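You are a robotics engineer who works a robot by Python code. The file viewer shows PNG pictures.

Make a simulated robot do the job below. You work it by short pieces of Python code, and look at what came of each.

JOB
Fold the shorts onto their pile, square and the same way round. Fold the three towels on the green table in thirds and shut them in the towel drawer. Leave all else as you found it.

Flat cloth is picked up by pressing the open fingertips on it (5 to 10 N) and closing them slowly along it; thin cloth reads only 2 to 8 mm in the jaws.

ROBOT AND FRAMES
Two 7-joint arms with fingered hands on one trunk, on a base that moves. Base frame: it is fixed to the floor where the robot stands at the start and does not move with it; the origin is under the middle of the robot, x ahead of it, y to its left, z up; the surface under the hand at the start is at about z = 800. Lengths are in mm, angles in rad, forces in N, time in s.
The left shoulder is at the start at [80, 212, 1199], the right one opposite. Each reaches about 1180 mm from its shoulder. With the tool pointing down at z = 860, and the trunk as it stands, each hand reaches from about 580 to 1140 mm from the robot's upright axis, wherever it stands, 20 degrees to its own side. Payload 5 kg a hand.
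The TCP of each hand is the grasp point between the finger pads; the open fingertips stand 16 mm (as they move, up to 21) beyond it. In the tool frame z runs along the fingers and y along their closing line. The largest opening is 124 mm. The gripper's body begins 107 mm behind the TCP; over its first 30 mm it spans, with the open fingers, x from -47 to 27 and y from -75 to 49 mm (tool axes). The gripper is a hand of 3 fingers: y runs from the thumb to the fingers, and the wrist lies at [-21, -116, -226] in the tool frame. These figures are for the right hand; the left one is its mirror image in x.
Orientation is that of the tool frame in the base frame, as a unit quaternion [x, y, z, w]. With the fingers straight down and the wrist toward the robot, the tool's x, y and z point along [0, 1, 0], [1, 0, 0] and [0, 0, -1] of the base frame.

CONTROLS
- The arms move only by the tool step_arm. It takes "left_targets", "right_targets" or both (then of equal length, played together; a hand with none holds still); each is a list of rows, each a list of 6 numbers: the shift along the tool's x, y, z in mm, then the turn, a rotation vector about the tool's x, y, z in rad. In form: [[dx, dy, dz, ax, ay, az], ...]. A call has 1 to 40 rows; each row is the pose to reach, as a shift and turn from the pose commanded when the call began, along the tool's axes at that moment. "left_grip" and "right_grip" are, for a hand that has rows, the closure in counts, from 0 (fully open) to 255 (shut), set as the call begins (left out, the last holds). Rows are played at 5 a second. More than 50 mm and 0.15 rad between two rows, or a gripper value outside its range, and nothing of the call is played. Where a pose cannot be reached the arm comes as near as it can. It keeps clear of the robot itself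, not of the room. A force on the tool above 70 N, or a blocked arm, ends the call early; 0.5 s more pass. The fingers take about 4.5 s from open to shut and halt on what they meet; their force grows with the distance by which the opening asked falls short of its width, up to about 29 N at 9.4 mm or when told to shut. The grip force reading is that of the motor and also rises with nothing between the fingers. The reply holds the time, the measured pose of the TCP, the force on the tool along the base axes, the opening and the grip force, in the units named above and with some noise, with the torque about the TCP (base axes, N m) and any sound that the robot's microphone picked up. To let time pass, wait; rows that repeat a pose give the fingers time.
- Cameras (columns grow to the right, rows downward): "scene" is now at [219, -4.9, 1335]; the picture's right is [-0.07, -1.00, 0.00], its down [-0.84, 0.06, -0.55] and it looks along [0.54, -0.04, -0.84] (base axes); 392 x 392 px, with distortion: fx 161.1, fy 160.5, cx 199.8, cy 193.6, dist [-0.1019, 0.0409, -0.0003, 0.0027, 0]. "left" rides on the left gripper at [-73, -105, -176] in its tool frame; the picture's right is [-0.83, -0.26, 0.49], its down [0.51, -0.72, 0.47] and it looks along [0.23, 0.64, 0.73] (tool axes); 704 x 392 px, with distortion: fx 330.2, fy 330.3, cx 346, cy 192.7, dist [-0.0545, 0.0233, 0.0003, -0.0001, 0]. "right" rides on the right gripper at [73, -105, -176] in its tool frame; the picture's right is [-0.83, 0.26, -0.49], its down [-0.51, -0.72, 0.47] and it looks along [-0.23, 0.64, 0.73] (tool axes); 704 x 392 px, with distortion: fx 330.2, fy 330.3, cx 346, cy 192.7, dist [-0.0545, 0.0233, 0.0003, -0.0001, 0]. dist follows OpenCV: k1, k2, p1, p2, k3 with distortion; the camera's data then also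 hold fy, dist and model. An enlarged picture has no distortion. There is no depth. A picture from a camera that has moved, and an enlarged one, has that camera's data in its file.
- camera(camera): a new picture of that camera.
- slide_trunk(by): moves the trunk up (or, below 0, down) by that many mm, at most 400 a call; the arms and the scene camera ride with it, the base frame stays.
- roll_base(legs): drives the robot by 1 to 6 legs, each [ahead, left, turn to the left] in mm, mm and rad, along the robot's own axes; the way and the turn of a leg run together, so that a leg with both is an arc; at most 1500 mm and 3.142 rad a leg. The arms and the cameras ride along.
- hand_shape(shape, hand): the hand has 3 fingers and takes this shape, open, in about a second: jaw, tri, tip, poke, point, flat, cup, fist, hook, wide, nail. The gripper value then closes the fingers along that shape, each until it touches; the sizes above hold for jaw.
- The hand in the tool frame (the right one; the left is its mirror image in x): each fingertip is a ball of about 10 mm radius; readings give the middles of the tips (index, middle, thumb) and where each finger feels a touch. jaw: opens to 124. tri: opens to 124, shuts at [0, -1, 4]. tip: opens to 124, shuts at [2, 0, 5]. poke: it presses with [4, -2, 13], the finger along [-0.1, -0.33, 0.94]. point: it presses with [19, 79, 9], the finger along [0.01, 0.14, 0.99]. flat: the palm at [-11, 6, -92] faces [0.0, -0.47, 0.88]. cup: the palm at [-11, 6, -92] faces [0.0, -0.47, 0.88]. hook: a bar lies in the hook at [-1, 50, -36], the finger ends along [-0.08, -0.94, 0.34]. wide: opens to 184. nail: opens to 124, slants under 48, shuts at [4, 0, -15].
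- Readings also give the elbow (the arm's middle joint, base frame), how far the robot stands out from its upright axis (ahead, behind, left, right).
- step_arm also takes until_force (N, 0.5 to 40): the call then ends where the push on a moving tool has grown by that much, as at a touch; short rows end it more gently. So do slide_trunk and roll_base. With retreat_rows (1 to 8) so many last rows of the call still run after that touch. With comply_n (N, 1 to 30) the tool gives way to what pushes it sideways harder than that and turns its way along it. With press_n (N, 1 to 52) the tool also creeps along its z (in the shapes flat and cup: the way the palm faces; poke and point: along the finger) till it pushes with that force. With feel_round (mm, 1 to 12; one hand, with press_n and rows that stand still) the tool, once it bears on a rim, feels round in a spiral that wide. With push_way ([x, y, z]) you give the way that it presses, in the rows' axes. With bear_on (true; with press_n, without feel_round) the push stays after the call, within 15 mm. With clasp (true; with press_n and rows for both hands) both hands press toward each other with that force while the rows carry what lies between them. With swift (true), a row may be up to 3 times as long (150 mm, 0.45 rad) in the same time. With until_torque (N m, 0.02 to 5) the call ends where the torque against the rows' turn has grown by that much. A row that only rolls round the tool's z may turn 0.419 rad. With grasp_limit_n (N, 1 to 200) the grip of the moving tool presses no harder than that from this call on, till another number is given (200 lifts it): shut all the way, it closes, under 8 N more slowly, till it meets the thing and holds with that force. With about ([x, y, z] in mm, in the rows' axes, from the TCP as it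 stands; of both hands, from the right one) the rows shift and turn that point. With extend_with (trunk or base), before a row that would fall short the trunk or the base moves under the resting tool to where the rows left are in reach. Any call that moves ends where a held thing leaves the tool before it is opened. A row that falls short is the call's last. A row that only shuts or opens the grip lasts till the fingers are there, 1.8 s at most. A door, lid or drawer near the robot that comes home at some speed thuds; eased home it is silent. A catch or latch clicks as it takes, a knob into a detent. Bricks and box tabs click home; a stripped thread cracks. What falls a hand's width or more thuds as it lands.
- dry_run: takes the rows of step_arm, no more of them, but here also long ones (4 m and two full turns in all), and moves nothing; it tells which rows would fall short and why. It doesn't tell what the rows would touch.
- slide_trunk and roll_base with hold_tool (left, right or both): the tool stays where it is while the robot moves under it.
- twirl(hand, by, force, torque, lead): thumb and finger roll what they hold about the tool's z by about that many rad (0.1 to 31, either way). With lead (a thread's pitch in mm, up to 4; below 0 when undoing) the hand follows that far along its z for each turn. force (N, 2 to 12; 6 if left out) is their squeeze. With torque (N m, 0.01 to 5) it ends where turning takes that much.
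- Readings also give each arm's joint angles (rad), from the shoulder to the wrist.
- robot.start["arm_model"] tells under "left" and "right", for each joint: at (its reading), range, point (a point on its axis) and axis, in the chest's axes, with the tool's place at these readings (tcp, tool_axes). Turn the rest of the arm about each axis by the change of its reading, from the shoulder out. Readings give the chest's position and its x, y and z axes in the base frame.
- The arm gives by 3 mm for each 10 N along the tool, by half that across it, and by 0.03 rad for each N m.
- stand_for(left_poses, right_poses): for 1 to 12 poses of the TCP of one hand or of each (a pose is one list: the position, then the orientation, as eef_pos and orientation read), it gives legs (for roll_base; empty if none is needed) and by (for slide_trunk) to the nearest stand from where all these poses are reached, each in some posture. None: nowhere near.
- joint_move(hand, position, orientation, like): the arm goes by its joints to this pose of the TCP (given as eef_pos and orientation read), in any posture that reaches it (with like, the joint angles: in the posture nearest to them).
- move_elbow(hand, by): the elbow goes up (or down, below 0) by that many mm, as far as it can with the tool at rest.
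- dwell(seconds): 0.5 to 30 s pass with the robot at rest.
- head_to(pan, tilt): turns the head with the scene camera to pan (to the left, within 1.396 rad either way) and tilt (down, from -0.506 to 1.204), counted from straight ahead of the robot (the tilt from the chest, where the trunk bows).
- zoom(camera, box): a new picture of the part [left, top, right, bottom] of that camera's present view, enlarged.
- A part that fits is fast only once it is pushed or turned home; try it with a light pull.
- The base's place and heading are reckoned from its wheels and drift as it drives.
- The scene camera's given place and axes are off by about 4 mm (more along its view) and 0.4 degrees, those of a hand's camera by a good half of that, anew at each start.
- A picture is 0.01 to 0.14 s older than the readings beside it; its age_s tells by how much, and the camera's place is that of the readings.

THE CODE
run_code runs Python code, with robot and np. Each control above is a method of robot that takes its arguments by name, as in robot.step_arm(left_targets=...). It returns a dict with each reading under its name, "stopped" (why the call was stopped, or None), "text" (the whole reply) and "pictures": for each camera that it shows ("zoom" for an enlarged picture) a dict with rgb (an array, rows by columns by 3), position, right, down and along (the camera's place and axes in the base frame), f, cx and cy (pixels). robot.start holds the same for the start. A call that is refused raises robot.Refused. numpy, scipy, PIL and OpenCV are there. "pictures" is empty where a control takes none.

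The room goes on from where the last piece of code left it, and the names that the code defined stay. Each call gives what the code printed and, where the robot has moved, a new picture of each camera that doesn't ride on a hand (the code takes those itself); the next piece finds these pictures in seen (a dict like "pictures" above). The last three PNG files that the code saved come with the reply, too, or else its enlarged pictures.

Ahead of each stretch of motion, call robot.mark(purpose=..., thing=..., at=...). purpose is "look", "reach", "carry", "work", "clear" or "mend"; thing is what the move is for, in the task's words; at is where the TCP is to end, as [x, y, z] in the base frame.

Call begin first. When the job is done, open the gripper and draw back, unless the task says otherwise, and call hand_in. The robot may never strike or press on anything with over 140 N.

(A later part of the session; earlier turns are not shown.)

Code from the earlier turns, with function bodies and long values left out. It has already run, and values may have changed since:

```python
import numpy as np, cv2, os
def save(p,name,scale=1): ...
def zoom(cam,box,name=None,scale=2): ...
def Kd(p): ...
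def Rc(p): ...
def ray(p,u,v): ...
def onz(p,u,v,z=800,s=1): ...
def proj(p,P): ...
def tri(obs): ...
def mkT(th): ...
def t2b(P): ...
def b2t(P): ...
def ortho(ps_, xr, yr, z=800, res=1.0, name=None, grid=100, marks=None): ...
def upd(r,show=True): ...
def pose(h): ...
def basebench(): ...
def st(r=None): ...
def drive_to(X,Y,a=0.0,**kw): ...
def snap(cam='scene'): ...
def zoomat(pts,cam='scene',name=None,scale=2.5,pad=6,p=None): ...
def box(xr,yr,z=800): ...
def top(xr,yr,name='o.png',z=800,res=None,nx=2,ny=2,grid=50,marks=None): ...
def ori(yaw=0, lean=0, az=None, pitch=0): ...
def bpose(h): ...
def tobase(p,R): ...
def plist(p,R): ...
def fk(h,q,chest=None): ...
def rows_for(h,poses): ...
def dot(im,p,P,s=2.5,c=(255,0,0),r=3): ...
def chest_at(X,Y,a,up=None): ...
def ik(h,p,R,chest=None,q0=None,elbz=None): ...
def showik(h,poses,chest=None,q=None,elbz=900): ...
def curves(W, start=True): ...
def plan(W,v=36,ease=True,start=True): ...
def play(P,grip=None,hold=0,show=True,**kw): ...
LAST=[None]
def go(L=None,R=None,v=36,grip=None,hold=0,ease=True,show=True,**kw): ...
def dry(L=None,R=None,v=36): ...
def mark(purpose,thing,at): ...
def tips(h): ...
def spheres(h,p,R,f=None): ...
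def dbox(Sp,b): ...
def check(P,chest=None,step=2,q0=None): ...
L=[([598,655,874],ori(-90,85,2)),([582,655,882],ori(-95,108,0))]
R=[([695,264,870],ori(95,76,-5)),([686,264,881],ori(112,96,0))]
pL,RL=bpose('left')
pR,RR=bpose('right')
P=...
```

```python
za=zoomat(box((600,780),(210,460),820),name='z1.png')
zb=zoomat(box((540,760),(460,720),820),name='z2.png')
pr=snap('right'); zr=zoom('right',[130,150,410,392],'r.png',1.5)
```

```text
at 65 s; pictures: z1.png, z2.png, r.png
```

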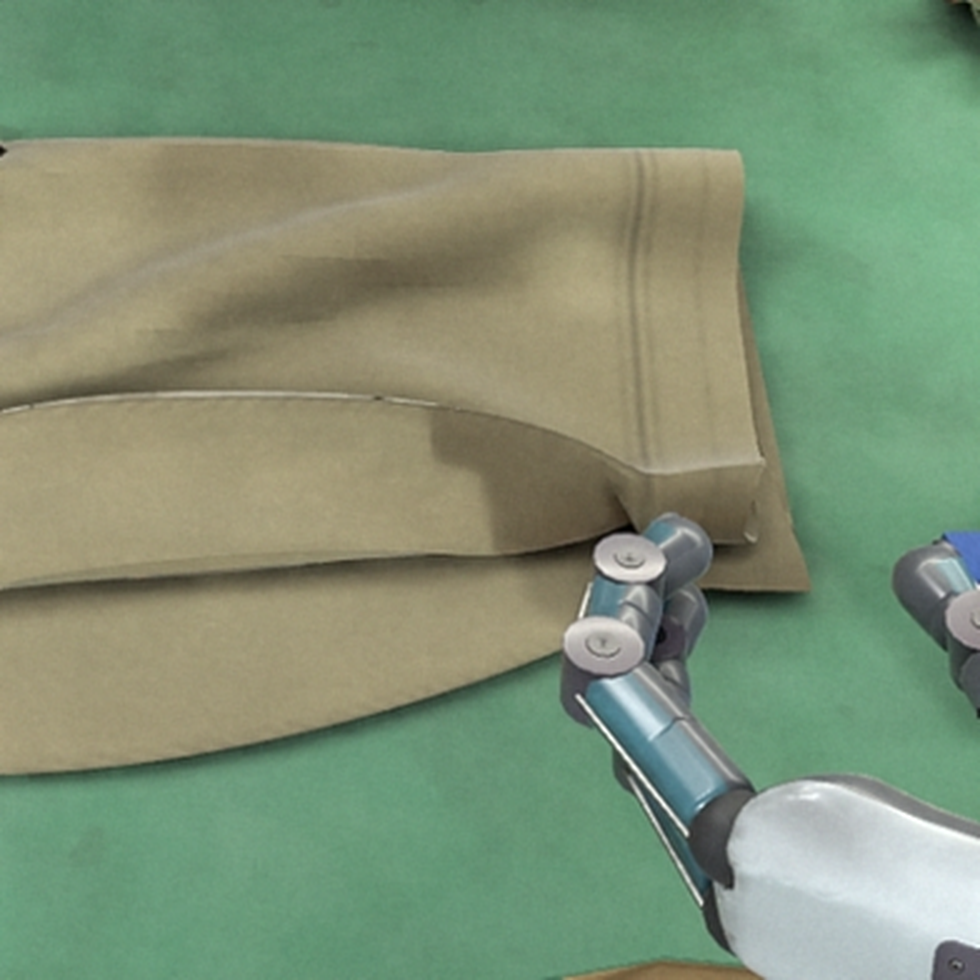

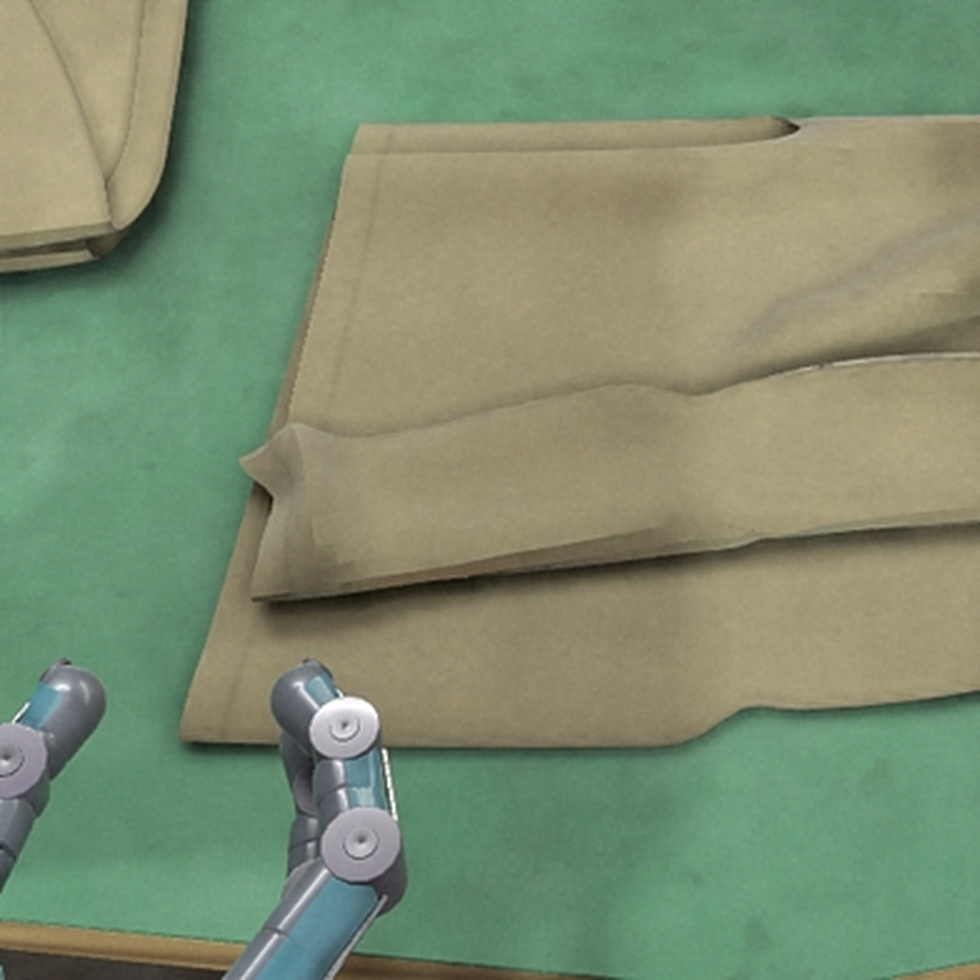

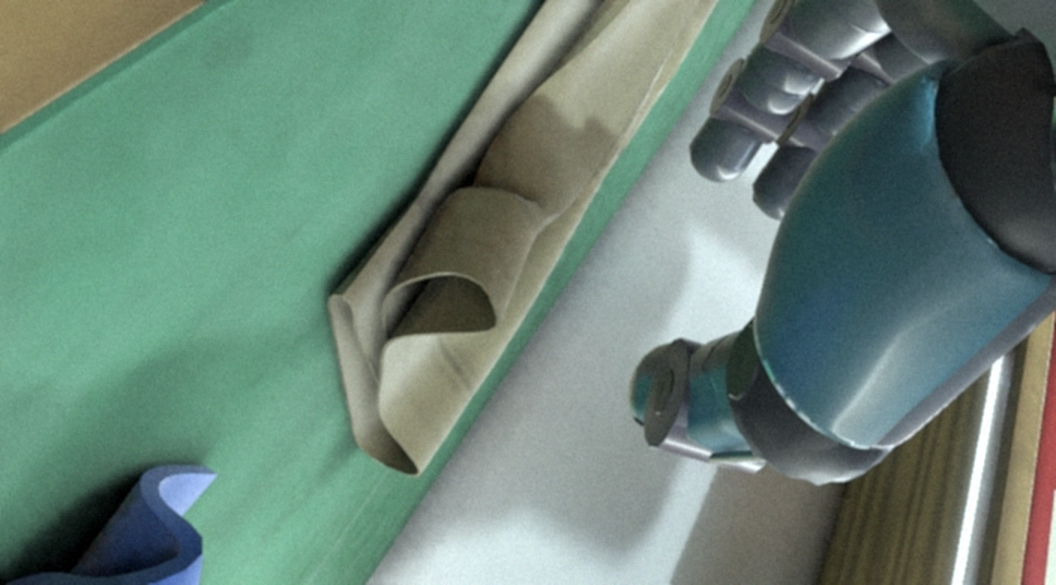

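```python
for nm,o in dict(flapTop=[(za,763,458,2.5),(zr,493,328,1.5)],Ncorner=[(za,808,588,2.5),(zr,333,298,1.5)],fold=[(za,741,152,2.5),(zr,416,472,1.5)],notch=[(za,645,472,2.5),(zr,545,215,1.5)]).items():
    X,e=tri(o); print(nm,b2t(X),e)
pl=snap('left')
for nm,o in dict(hemN=[(zb,181,740,2.5),(pl,768,392,1.5)],hemfold=[(zb,252,598,2.5),(pl,727,412,1.5)]).items():
    X,e=tri(o); print(nm,b2t(X),e)
for pit in(-5,10,20):
  for h,y,yaw in(('left',590,-15),('right',370,15)):
    showik(h,[([680,y,830],ori(yaw,pitch=pit)),([480,y,830],ori(yaw,pitch=pit))])
```

```text
flapTop [684.2 243.2 849. ] [1.2, 1.2]
Ncorner [664.4 219.2 805.4] [2.3, 2.3]
fold [835.5 224.1 834.3] [0.9, 0.9]
notch [676.4 283.8 843.1] [1.9, 1.9]
hemN [539.2 694.9 805.8] [2.3, 2.3]
hemfold [585.  679.9 820.9] [1.9, 1.9]
l [680, 590, 830] err 0.0 minmargin 0.42 j6 q [0.54, 0.25, -0.27, 2.05, 0.26, -1.59, 0.14] elb [233.0, 785.0, 855.0] wr [593.0, 635.0, 1065.0]
l [480, 590, 830] err 0.1 minmargin 0.05 j4 q [0.23, 0.52, -0.42, 2.47, 0.21, -1.56, 0.44] elb [91.0, 904.0, 884.0] wr [393.0, 635.0, 1065.0]
r [680, 370, 830] err 0.0 minmargin 0.45 j6 q [0.61, 0.35, -0.44, 2.04, 0.3, -1.56, 0.31] elb [258.0, 105.0, 875.0] wr [593.0, 325.0, 1065.0]
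r [480, 370, 830] err 0.1 minmargin 0.06 j4 q [0.32, 0.56, -0.57, 2.46, 0.19, -1.58, 0.56] elb [128.0, 15.0, 891.0] wr [393.0, 325.0, 1065.0]
l [680, 590, 830] err 0.0 minmargin 0.19 j2 q [0.35, -0.21, 0.07, 2.13, 0.1, -1.35, -0.4] elb [145.0, 580.0, 838.0] wr [538.0, 650.0, 1032.0]
l [480, 590, 830] err 0.1 minmargin 0.01 j4 q [-0.12, -0.21, 0.01, 2.51, 0.14, -1.27, -0.42] elb [-70.0, 581.0, 873.0] wr [338.0, 650.0, 1032.0]
r [680, 370, 830] err 0.0 minmargin 0.39 j4 q [0.47, 0.39, -0.41, 2.13, 0.18, -1.25, 0.33] elb [193.0, 87.0, 864.0] wr [538.0, 310.0, 1032.0]
r [480, 370, 830] err 0.1 minmargin 0.01 j4 q [0.08, 0.53, -0.48, 2.5, -0.04, -1.24, 0.49] elb [27.0, 26.0, 893.0] wr [338.0, 310.0, 1032.0]
l [680, 590, 830] err 0.0 minmargin 0.19 j2 q [0.26, -0.21, 0.09, 2.16, 0.21, -1.13, -0.47] elb [102.0, 581.0, 837.0] wr [506.0, 659.0, 1002.0]
l [480, 590, 830] err 0.1 minmargin 0.02 j4 q [-0.23, -0.2, 0.03, 2.5, 0.29, -1.0, -0.51] elb [-117.0, 583.0, 895.0] wr [306.0, 659.0, 1002.0]
r [680, 370, 830] err 0.0 minmargin 0.36 j4 q [0.34, 0.34, -0.35, 2.15, 0.1, -1.03, 0.27] elb [138.0, 106.0, 851.0] wr [506.0, 301.0, 1002.0]
r [480, 370, 830] err 0.1 minmargin 0.02 j4 q [-0.12, 0.4, -0.35, 2.49, -0.12, -0.94, 0.34] elb [-63.0, 81.0, 894.0] wr [306.0, 301.0, 1002.0]
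at 65 s; pictures: none, as the robot has not moved
```

```python
OL=ori(-40,pitch=-8); OR=ori(40,pitch=-8)
def tcp_for(h,R,tip,loc=None):
    if loc is None: loc=[4 if h=='left' else -3.5,71.4,5]
    return np.array(tip,float)-R.apply(loc)
aL=tcp_for('left',OL,[708,590,840]); aR=tcp_for('right',OR,[742,365,842])
L=[([570,660,915],ori(-70,40,0)),(aL+[-8,0,40],OL),(aL,OL)]
R=[([630,290,920],ori(70,38,0)),(aR+[-8,0,42],OR),(aR,OR)]
P=plan(dict(left=L,right=R)); check(P)
if dry(L,R):
    mark('mend','shorts',aL)
    play(P,grip=0)
    print(tips('left'),tips('right'),sep='\n')
    T=top((470,950),(180,760),z=815,nx=1,ny=1,name='o.png')
    save(snap('left'),'l.png',1.5);save(snap('right'),'r.png',1.5)
```

```text
left ik err 0.1 margin 0.04 end elbow [245.  856.3 881.9]
right ik err 0.0 margin 0.15 end elbow [295.5  25.  927.7]
   ('left', 'table') (57, 'row', 18, 'sph', 3)
   ('left', 'table2') (57, 'row', 18, 'sph', 3)
   ('right', 'table') (59, 'row', 18, 'sph', 3)
   arms apart 199
dry 19 rows: every row is in reach
  > left joints allow a turn about the tool's z of: [3.491, -2.269]
  > right joints allow a turn about the tool's z of: [2.269, -3.316]
L [652.3 632.5 854.8] z [-0.12, 0.09, -0.99] y [0.76, -0.63, -0.14] F [ 0.1  0.5 -0.1] w 119.3 gf 0.1 elb [243.3 837.4 874.1]
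R [687.1 322.4 857. ] z [-0.1, -0.09, -0.99] y [0.76, 0.64, -0.14] F [0.5 0.1 1.2] w 119.0 gf 0.0 elb [296.   24.4 928.1]
t 69.6 base [61.663, 463.077, 0.003] trunk [-494.0, 69.0]
[[699.9 583.3 840.8]
 [716.9 599.7 839.7]
 [596.6 679.8 863.3]]
[[734.8 372.2 843.7]
 [750.8 355.4 842.2]
 [631.1 275.9 865.3]]
at 70 s; pictures: scene, o.png, l.png, r.png
```

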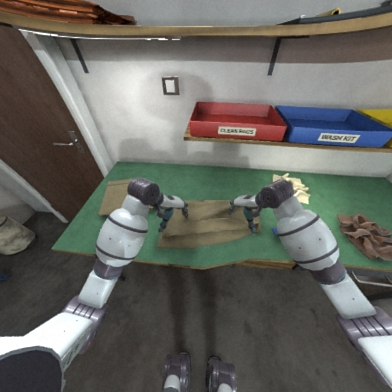

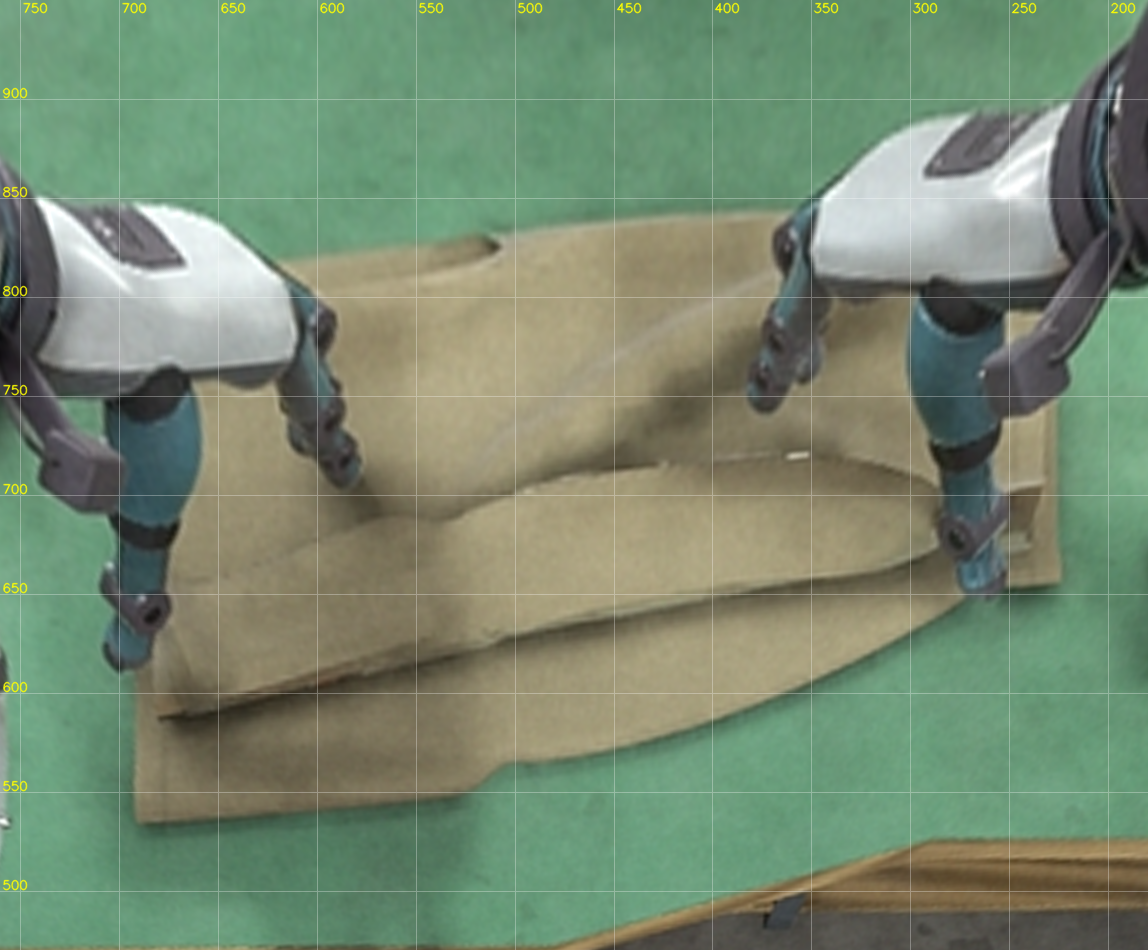

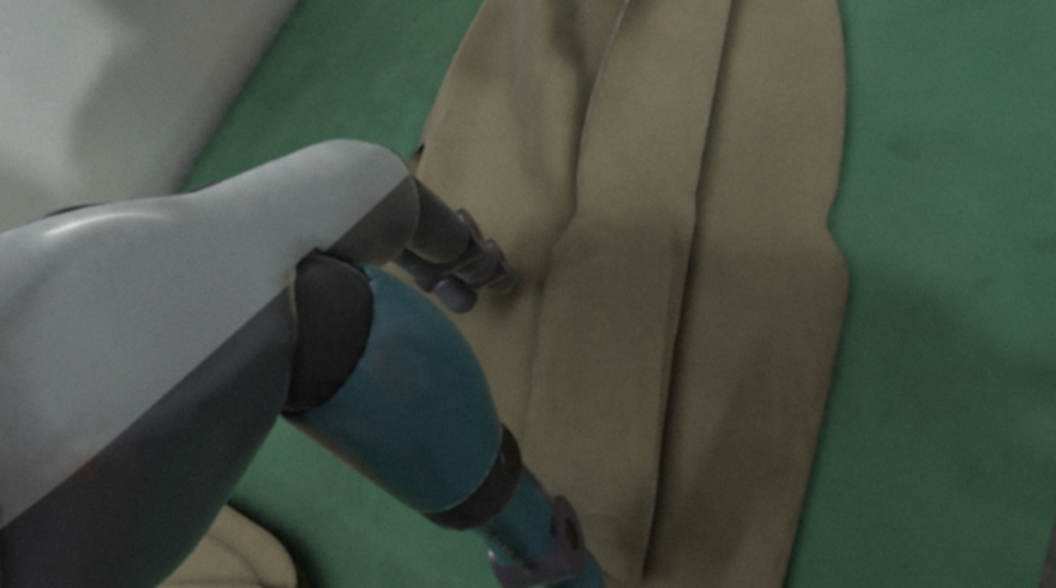

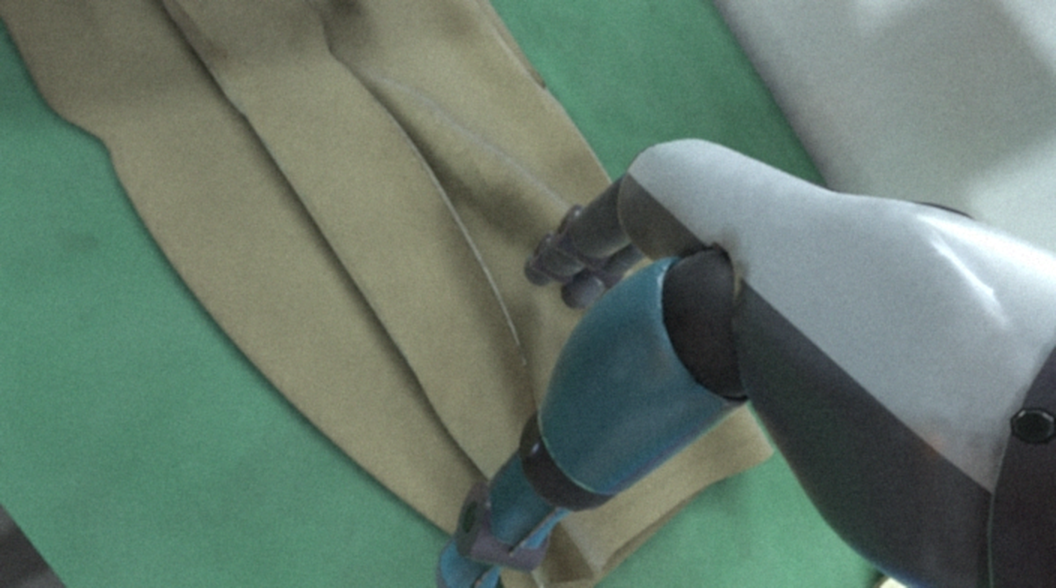

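```python
pL,RL=bpose('left'); pR,RR=bpose('right')
mark('mend','shorts',pL+[-170,0,-19])
go([(pL+[0,0,-19],OL)],[(pR+[0,0,-21],OR)],v=5,until_force=1.5,ease=False)
print(tips('left'),tips('right'),sep='\n')
if LAST[0]['stopped'] is None:
    go([(pL+[-80,0,-18.5],OL)],[(pR+[-80,0,-20],OR)],v=14)
T=top((470,950),(180,760),z=815,nx=1,ny=1,name='o.png')
save(snap('left'),'l.png',1.5);save(snap('right'),'r.png',1.5)
```

```text
> left joints allow a turn about the tool's z of: [3.491, -2.269]
  > right joints allow a turn about the tool's z of: [2.269, -3.316]
L [652.1 632.3 835.9] z [-0.1, 0.09, -0.99] y [0.76, -0.64, -0.14] F [ 0.3 -0.3  0. ] w 119.3 gf 0.1 elb [233.1 839.  871.1]
R [686.  322.4 836.4] z [-0.11, -0.09, -0.99] y [0.76, 0.64, -0.14] F [ 0.1  0.3 -0.1] w 119.0 gf 0.1 elb [288.8  25.3 924.1]
t 71.3 base [61.663, 463.077, 0.003] trunk [-494.0, 69.0]
[[699.4 582.8 822.3]
 [716.6 599.  821.5]
 [596.7 680.  843.9]]
[[733.5 372.2 822.6]
 [749.5 355.4 821.1]
 [630.2 275.8 845.2]]
  > left joints allow a turn about the tool's z of: [3.665, -2.269]
  > right joints allow a turn about the tool's z of: [2.269, -3.665]
L [572.4 632.1 835.7] z [-0.1, 0.09, -0.99] y [0.76, -0.64, -0.14] F [ 1.1 -0.9  0.1] w 118.7 gf 0.1 elb [162.4 852.6 863.2]
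R [607.7 322.5 837. ] z [-0.11, -0.09, -0.99] y [0.76, 0.63, -0.14] F [0.4 0.1 0.2] w 119.0 gf 0.0 elb [230.8  -2.1 919.2]
t 73.2 base [61.663, 463.077, 0.003] trunk [-494.0, 69.0]
at 75 s; pictures: scene, o.png, l.png, r.png
```

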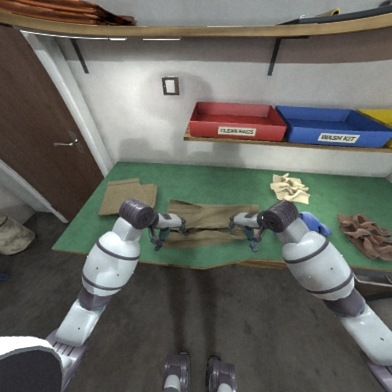

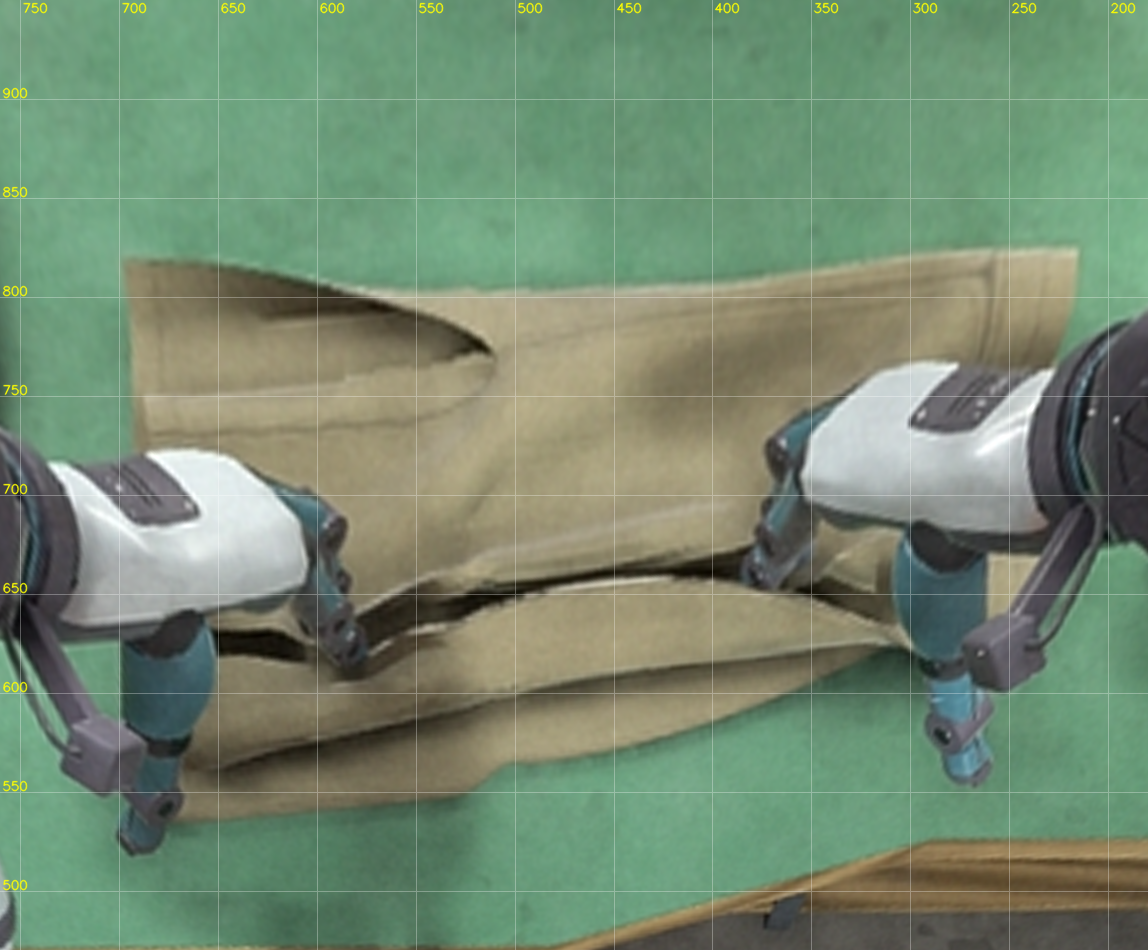

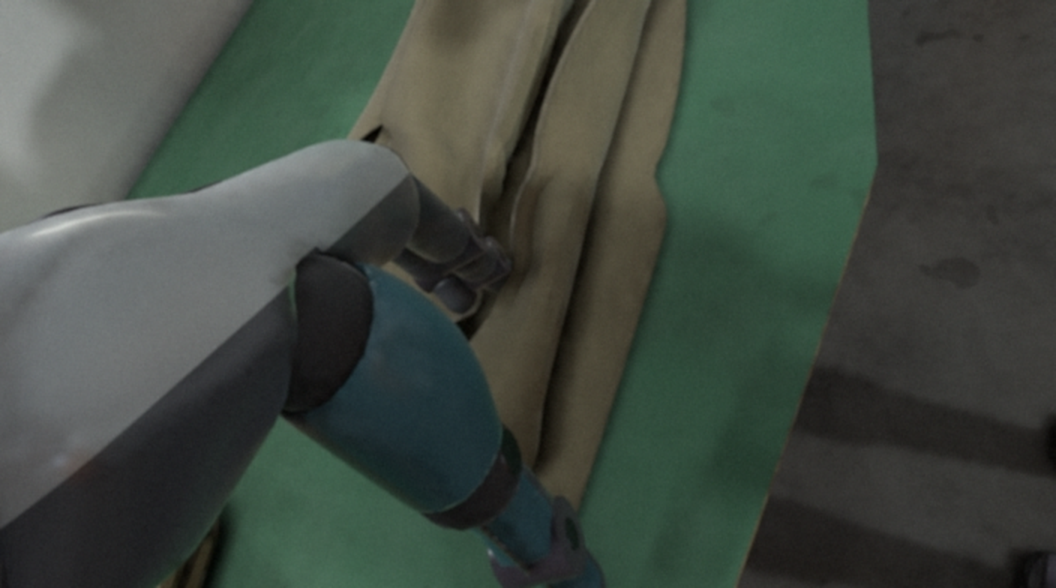

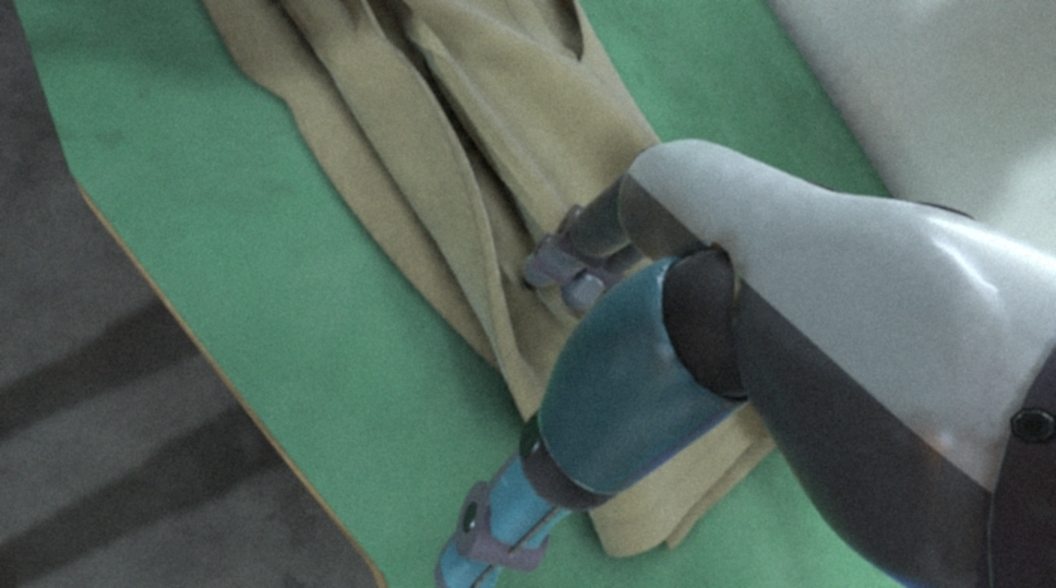

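```python
mark('mend','shorts',pL+[15,0,-19])
go([(pL+[12,0,-19.5],OL)],[(pR+[12,0,-21],OR)],v=14)
T=top((470,950),(180,760),z=815,nx=1,ny=1,name='o.png')
save(snap('left'),'l.png',1.5);save(snap('right'),'r.png',1.5)
```

```text
> left joints allow a turn about the tool's z of: [3.491, -2.269]
  > right joints allow a turn about the tool's z of: [2.269, -3.316]
L [663.9 632.5 835.4] z [-0.1, 0.09, -0.99] y [0.76, -0.63, -0.14] F [-0.8  0.   0.5] w 119.3 gf 0.1 elb [242.3 834.7 872.1]
R [699.  322.9 836.1] z [-0.1, -0.09, -0.99] y [0.76, 0.64, -0.14] F [ 0.2  0.2 -0.2] w 119.0 gf 0.0 elb [296.2  29.5 925.1]
t 76.8 base [61.663, 463.077, 0.003] trunk [-494.0, 69.0]
at 77 s; pictures: scene, o.png, l.png, r.png
```

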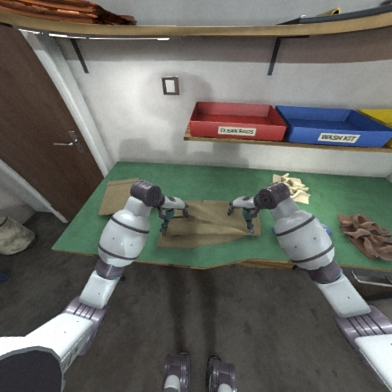

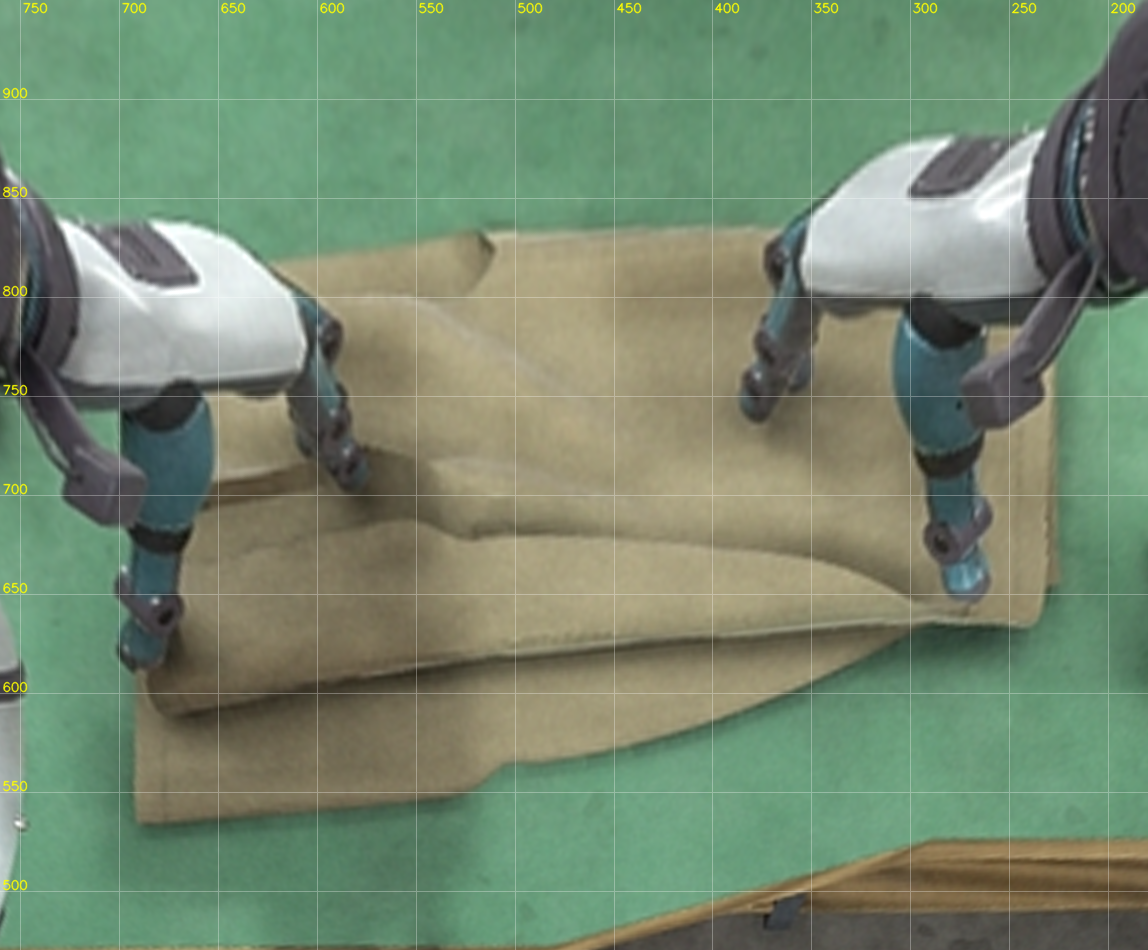

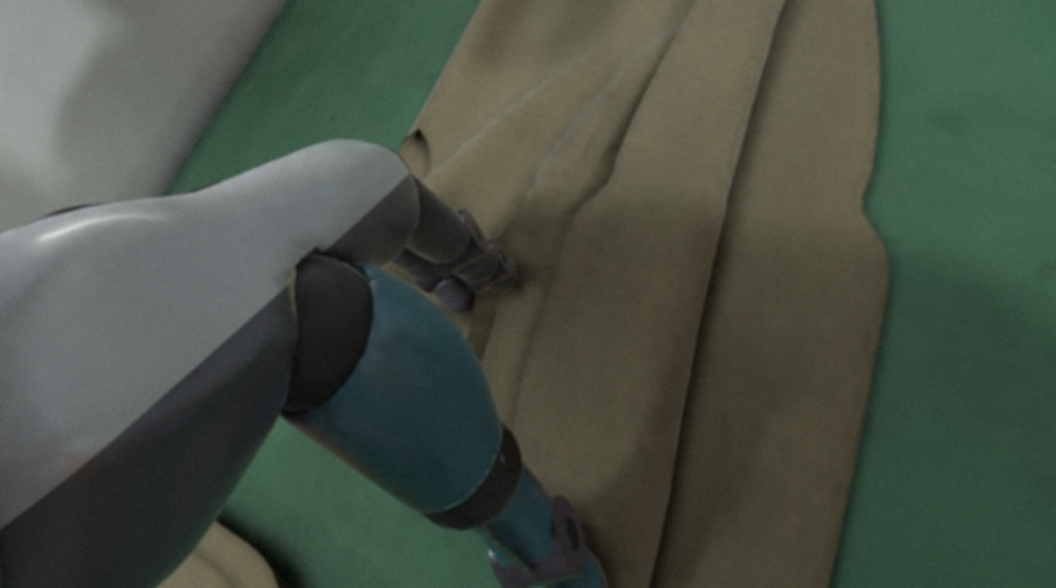

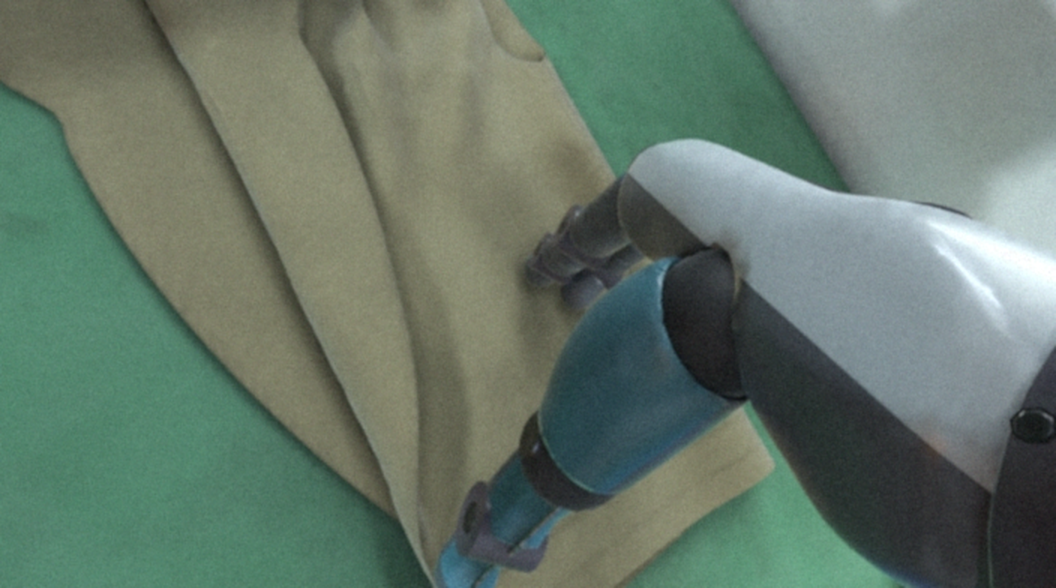

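```python
pL,_=bpose('left'); pR,_=bpose('right')
mark('mend','shorts',pR+[22,0,0])
go([(pL+[2,0,22],OL),(pL+[-52,30,40],OL)],[(pR+[12,0,0],OR),(pR+[24,0,0],OR)],v=14)
T=top((470,950),(180,760),z=815,nx=1,ny=1,name='o.png')
save(snap('left'),'l.png',1.5);save(snap('right'),'r.png',1.5)
```

```text
> left joints allow a turn about the tool's z of: [3.491, -2.269]
  > right joints allow a turn about the tool's z of: [2.269, -3.316]
L [612.4 662.6 875.1] z [-0.11, 0.1, -0.99] y [0.76, -0.63, -0.15] F [-0.2 -0.2 -0.3] w 117.8 gf 0.0 elb [215.  861.6 874.9]
R [722.7 322.6 835.4] z [-0.1, -0.09, -0.99] y [0.76, 0.63, -0.14] F [0.2 0.4 0.1] w 119.0 gf 0.0 elb [312.7  37.6 929.3]
t 78.9 base [61.663, 463.077, 0.003] trunk [-494.0, 69.0]
at 81 s; pictures: scene, o.png, l.png, r.png
```

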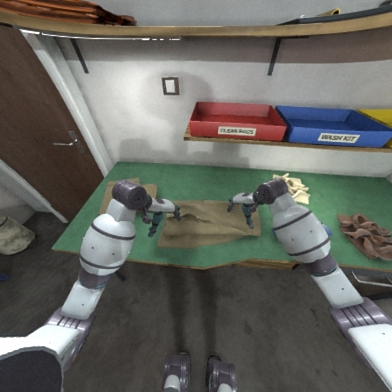

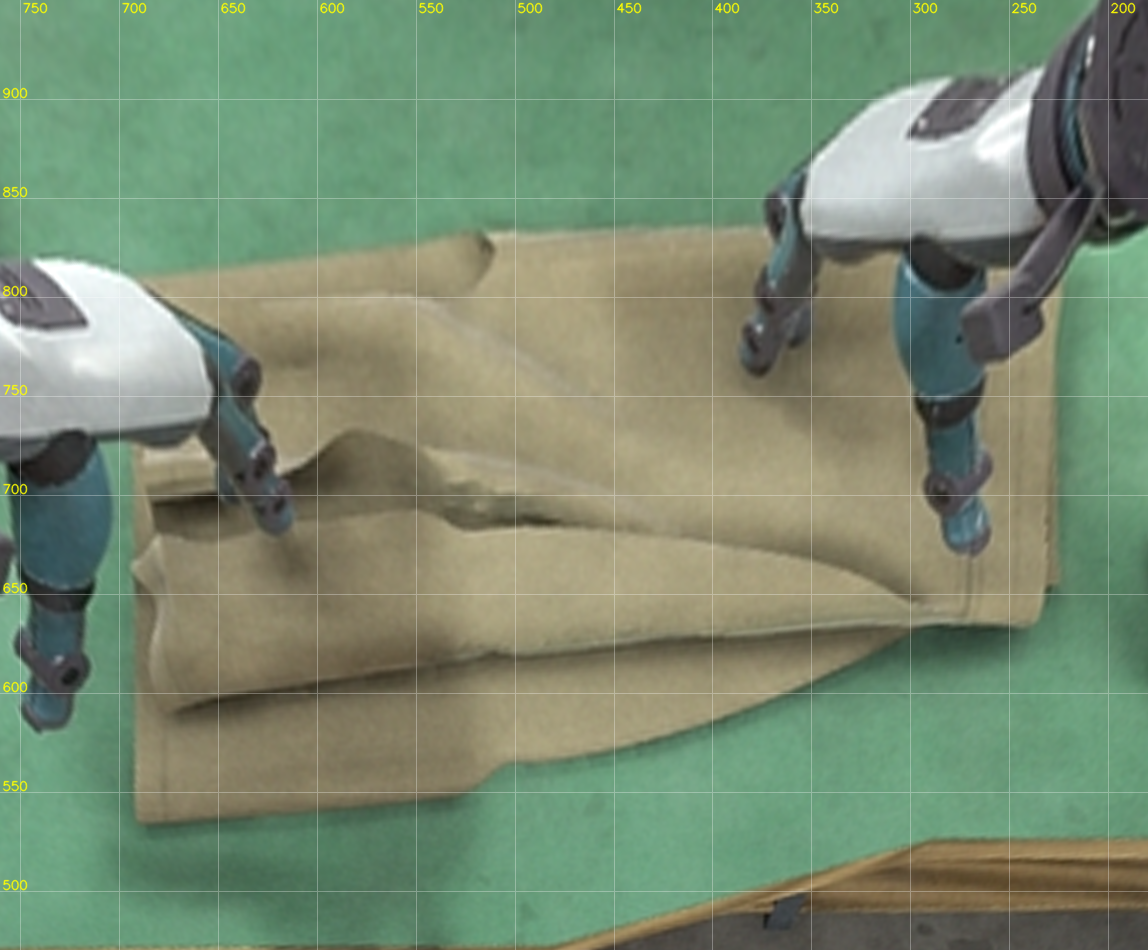

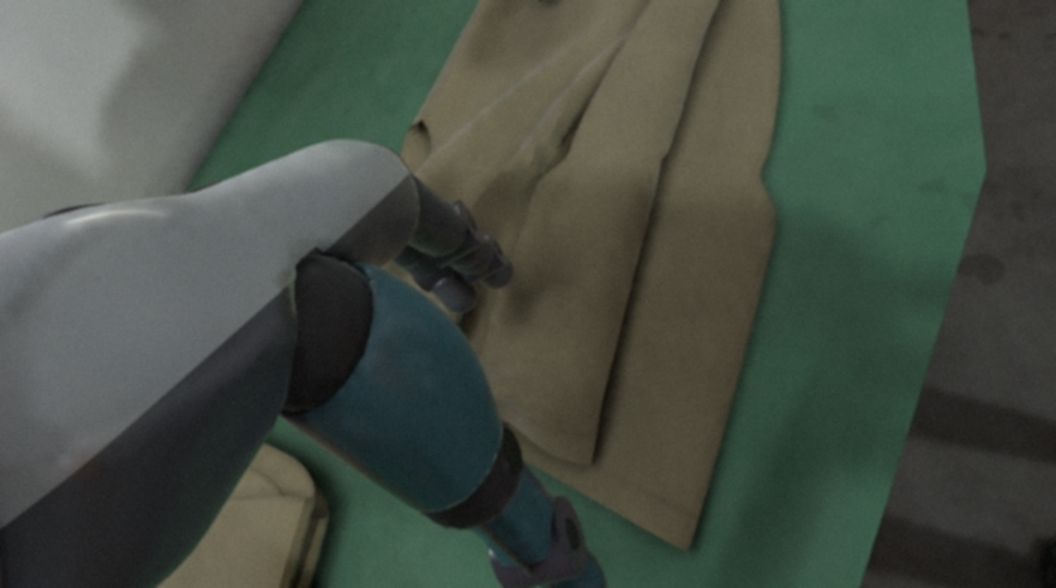

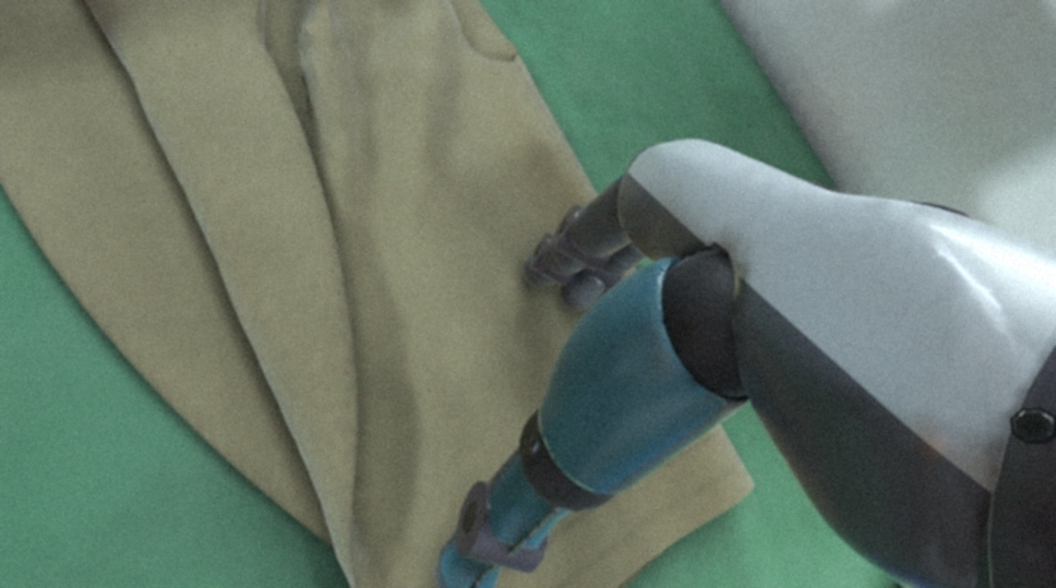

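```python
aL=tcp_for('left',OL,[657,622,845]); aR=tcp_for('right',OR,[772,575,848])
pR,_=bpose('right'); pL,_=bpose('left')
L=[(pL,OL),((pL+aL)/2,OL),(aL,OL)]; R=[(pR+[0,10,28],OR),(aR+[0,-15,18],OR),(aR,OR)]
P=plan(dict(left=L,right=R)); check(P)
if dry(L,R):
    mark('mend','shorts',aR)
    play(P)
    go([(aL+[0,0,-19],OL)],[(aR+[0,0,-27],OR)],v=5,until_force=1.5,ease=False)
    print(tips('left'),tips('right'),sep='\n')
    save(snap('left'),'l.png',1.5);save(snap('right'),'r.png',1.5)
```

```text
left ik err 0.0 margin 0.28 end elbow [193.4 863.3 871.7]
right ik err 0.0 margin 0.42 end elbow [381.4 177.9 917.7]
   ('right', 'table') (60, 'row', 0, 'sph', 3)
   arms apart 85
dry 8 rows: every row is in reach
  > left joints allow a turn about the tool's z of: [3.142, -1.745]
  > right joints allow a turn about the tool's z of: [1.745, -3.316]
L [600.7 663.9 860.5] z [-0.1, 0.09, -0.99] y [0.76, -0.63, -0.14] F [-0.2 -0.4 -0.2] w 117.8 gf 0.0 elb [193.1 863.8 871.9]
R [715.3 532.9 863.6] z [-0.11, -0.09, -0.99] y [0.75, 0.64, -0.14] F [0.3 0.1 0.4] w 119.0 gf 0.0 elb [384.6 175.1 920.1]
t 84.9 base [61.663, 463.077, 0.003] trunk [-494.0, 69.0]
  > left joints allow a turn about the tool's z of: [3.142, -1.745]
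  > right joints allow a turn about the tool's z of: [1.745, -3.316]
L [600.3 663.8 840.9] z [-0.11, 0.09, -0.99] y [0.76, -0.64, -0.14] F [-0.1 -0.2  0.3] w 117.8 gf 0.0 elb [182.  864.6 870. ]
R [716.6 531.9 835.6] z [-0.1, -0.09, -0.99] y [0.76, 0.63, -0.14] F [-0.  -0.1  0.2] w 119.0 gf 0.1 elb [372.5 173.1 911.9]
t 86.5 base [61.663, 463.077, 0.003] trunk [-494.0, 69.0]
[[648.7 612.2 827.2]
 [664.3 630.5 825.9]
 [544.9 711.6 849. ]]
[[764.3 581.7 822.2]
 [780.3 564.9 820.7]
 [660.7 485.5 844.1]]
at 87 s; pictures: scene, l.png, r.png
```

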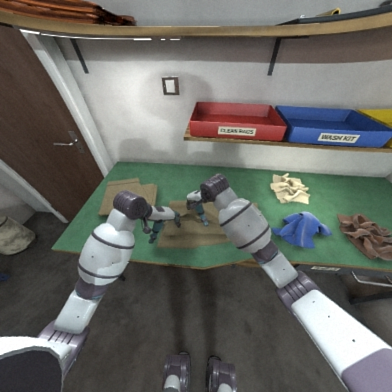

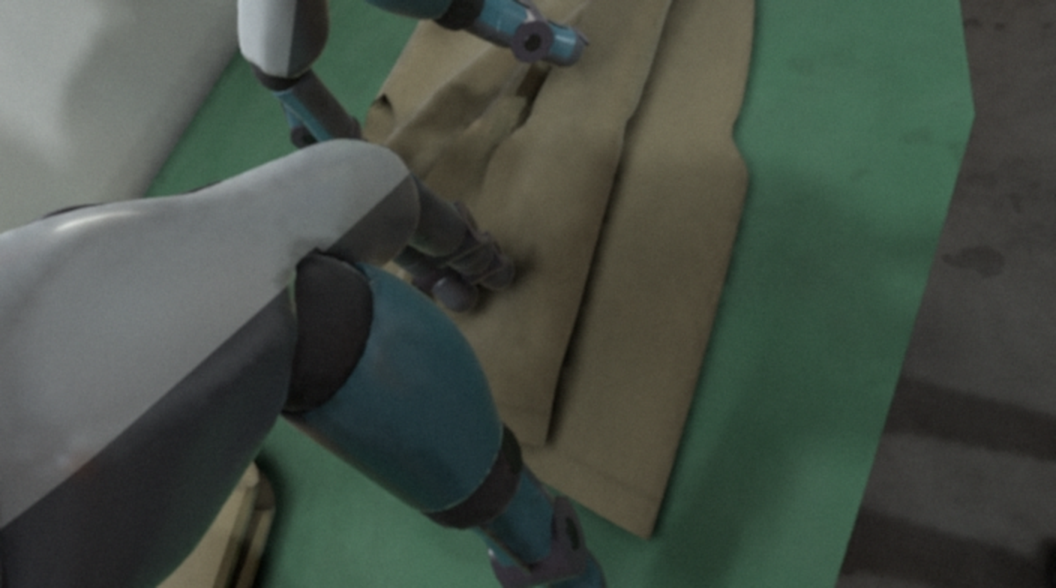

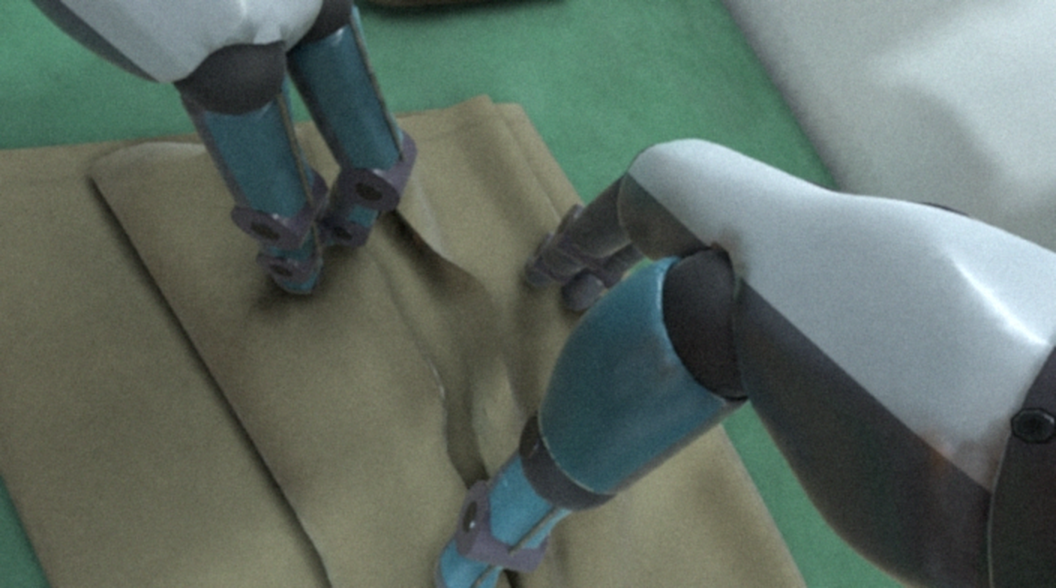

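```python
pR,_=bpose('right'); pL,_=bpose('left')
mark('mend','shorts',pL+[-130,0,-4])
go([(pL+[0,0,-3.5],OL)],[(pR+[0,0,-4],OR)],v=2,until_force=1.5,ease=False)
pR,_=bpose('right'); pL,_=bpose('left')
go([(pL+[-60,0,0],OL)],[(pR+[38,0,0],OR)],v=11)
T=top((470,950),(180,760),z=815,nx=1,ny=1,name='o.png')
save(snap('left'),'l.png',1.5);save(snap('right'),'r.png',1.5)
```

```text
STOPPED: stopped in row 2 (right hand): the force on the tool changed by as much as was asked; the commanded pose now lies on the row's line, as far along as the tool got
  > left joints allow a turn about the tool's z of: [3.142, -1.745]
  > right joints allow a turn about the tool's z of: [1.745, -3.316]
  > stopped in row 2 (right hand): the force on the tool changed by as much as was asked; the commanded pose now lies on the row's line, as far along as the tool got
L [600.2 663.7 837.9] z [-0.11, 0.09, -0.99] y [0.76, -0.63, -0.14] F [-0.   0.2 -0.2] w 117.8 gf 0.0 elb [181.9 863.4 869.8]
R [716.6 532.2 833.1] z [-0.1, -0.09, -0.99] y [0.76, 0.63, -0.13] F [-0.3 -0.6  1.4] w 119.0 gf 0.1 elb [371.1 172.5 911.1]
t 88.3 base [61.663, 463.077, 0.003] trunk [-494.0, 69.0]
  > left joints allow a turn about the tool's z of: [2.793, -2.443]
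  > right joints allow a turn about the tool's z of: [1.745, -3.142]
L [540.7 664.  837.8] z [-0.1, 0.09, -0.99] y [0.76, -0.64, -0.14] F [-0.1  0.3  0. ] w 116.2 gf 0.0 elb [125.  875.9 870.1]
R [753.4 532.5 832.7] z [-0.11, -0.09, -0.99] y [0.76, 0.64, -0.14] F [-1.1  0.1  1.7] w 119.3 gf 0.0 elb [403.1 167.7 934.9]
t 90.3 base [61.663, 463.077, 0.003] trunk [-494.0, 69.0]
at 92 s; pictures: scene, o.png, l.png, r.png
```

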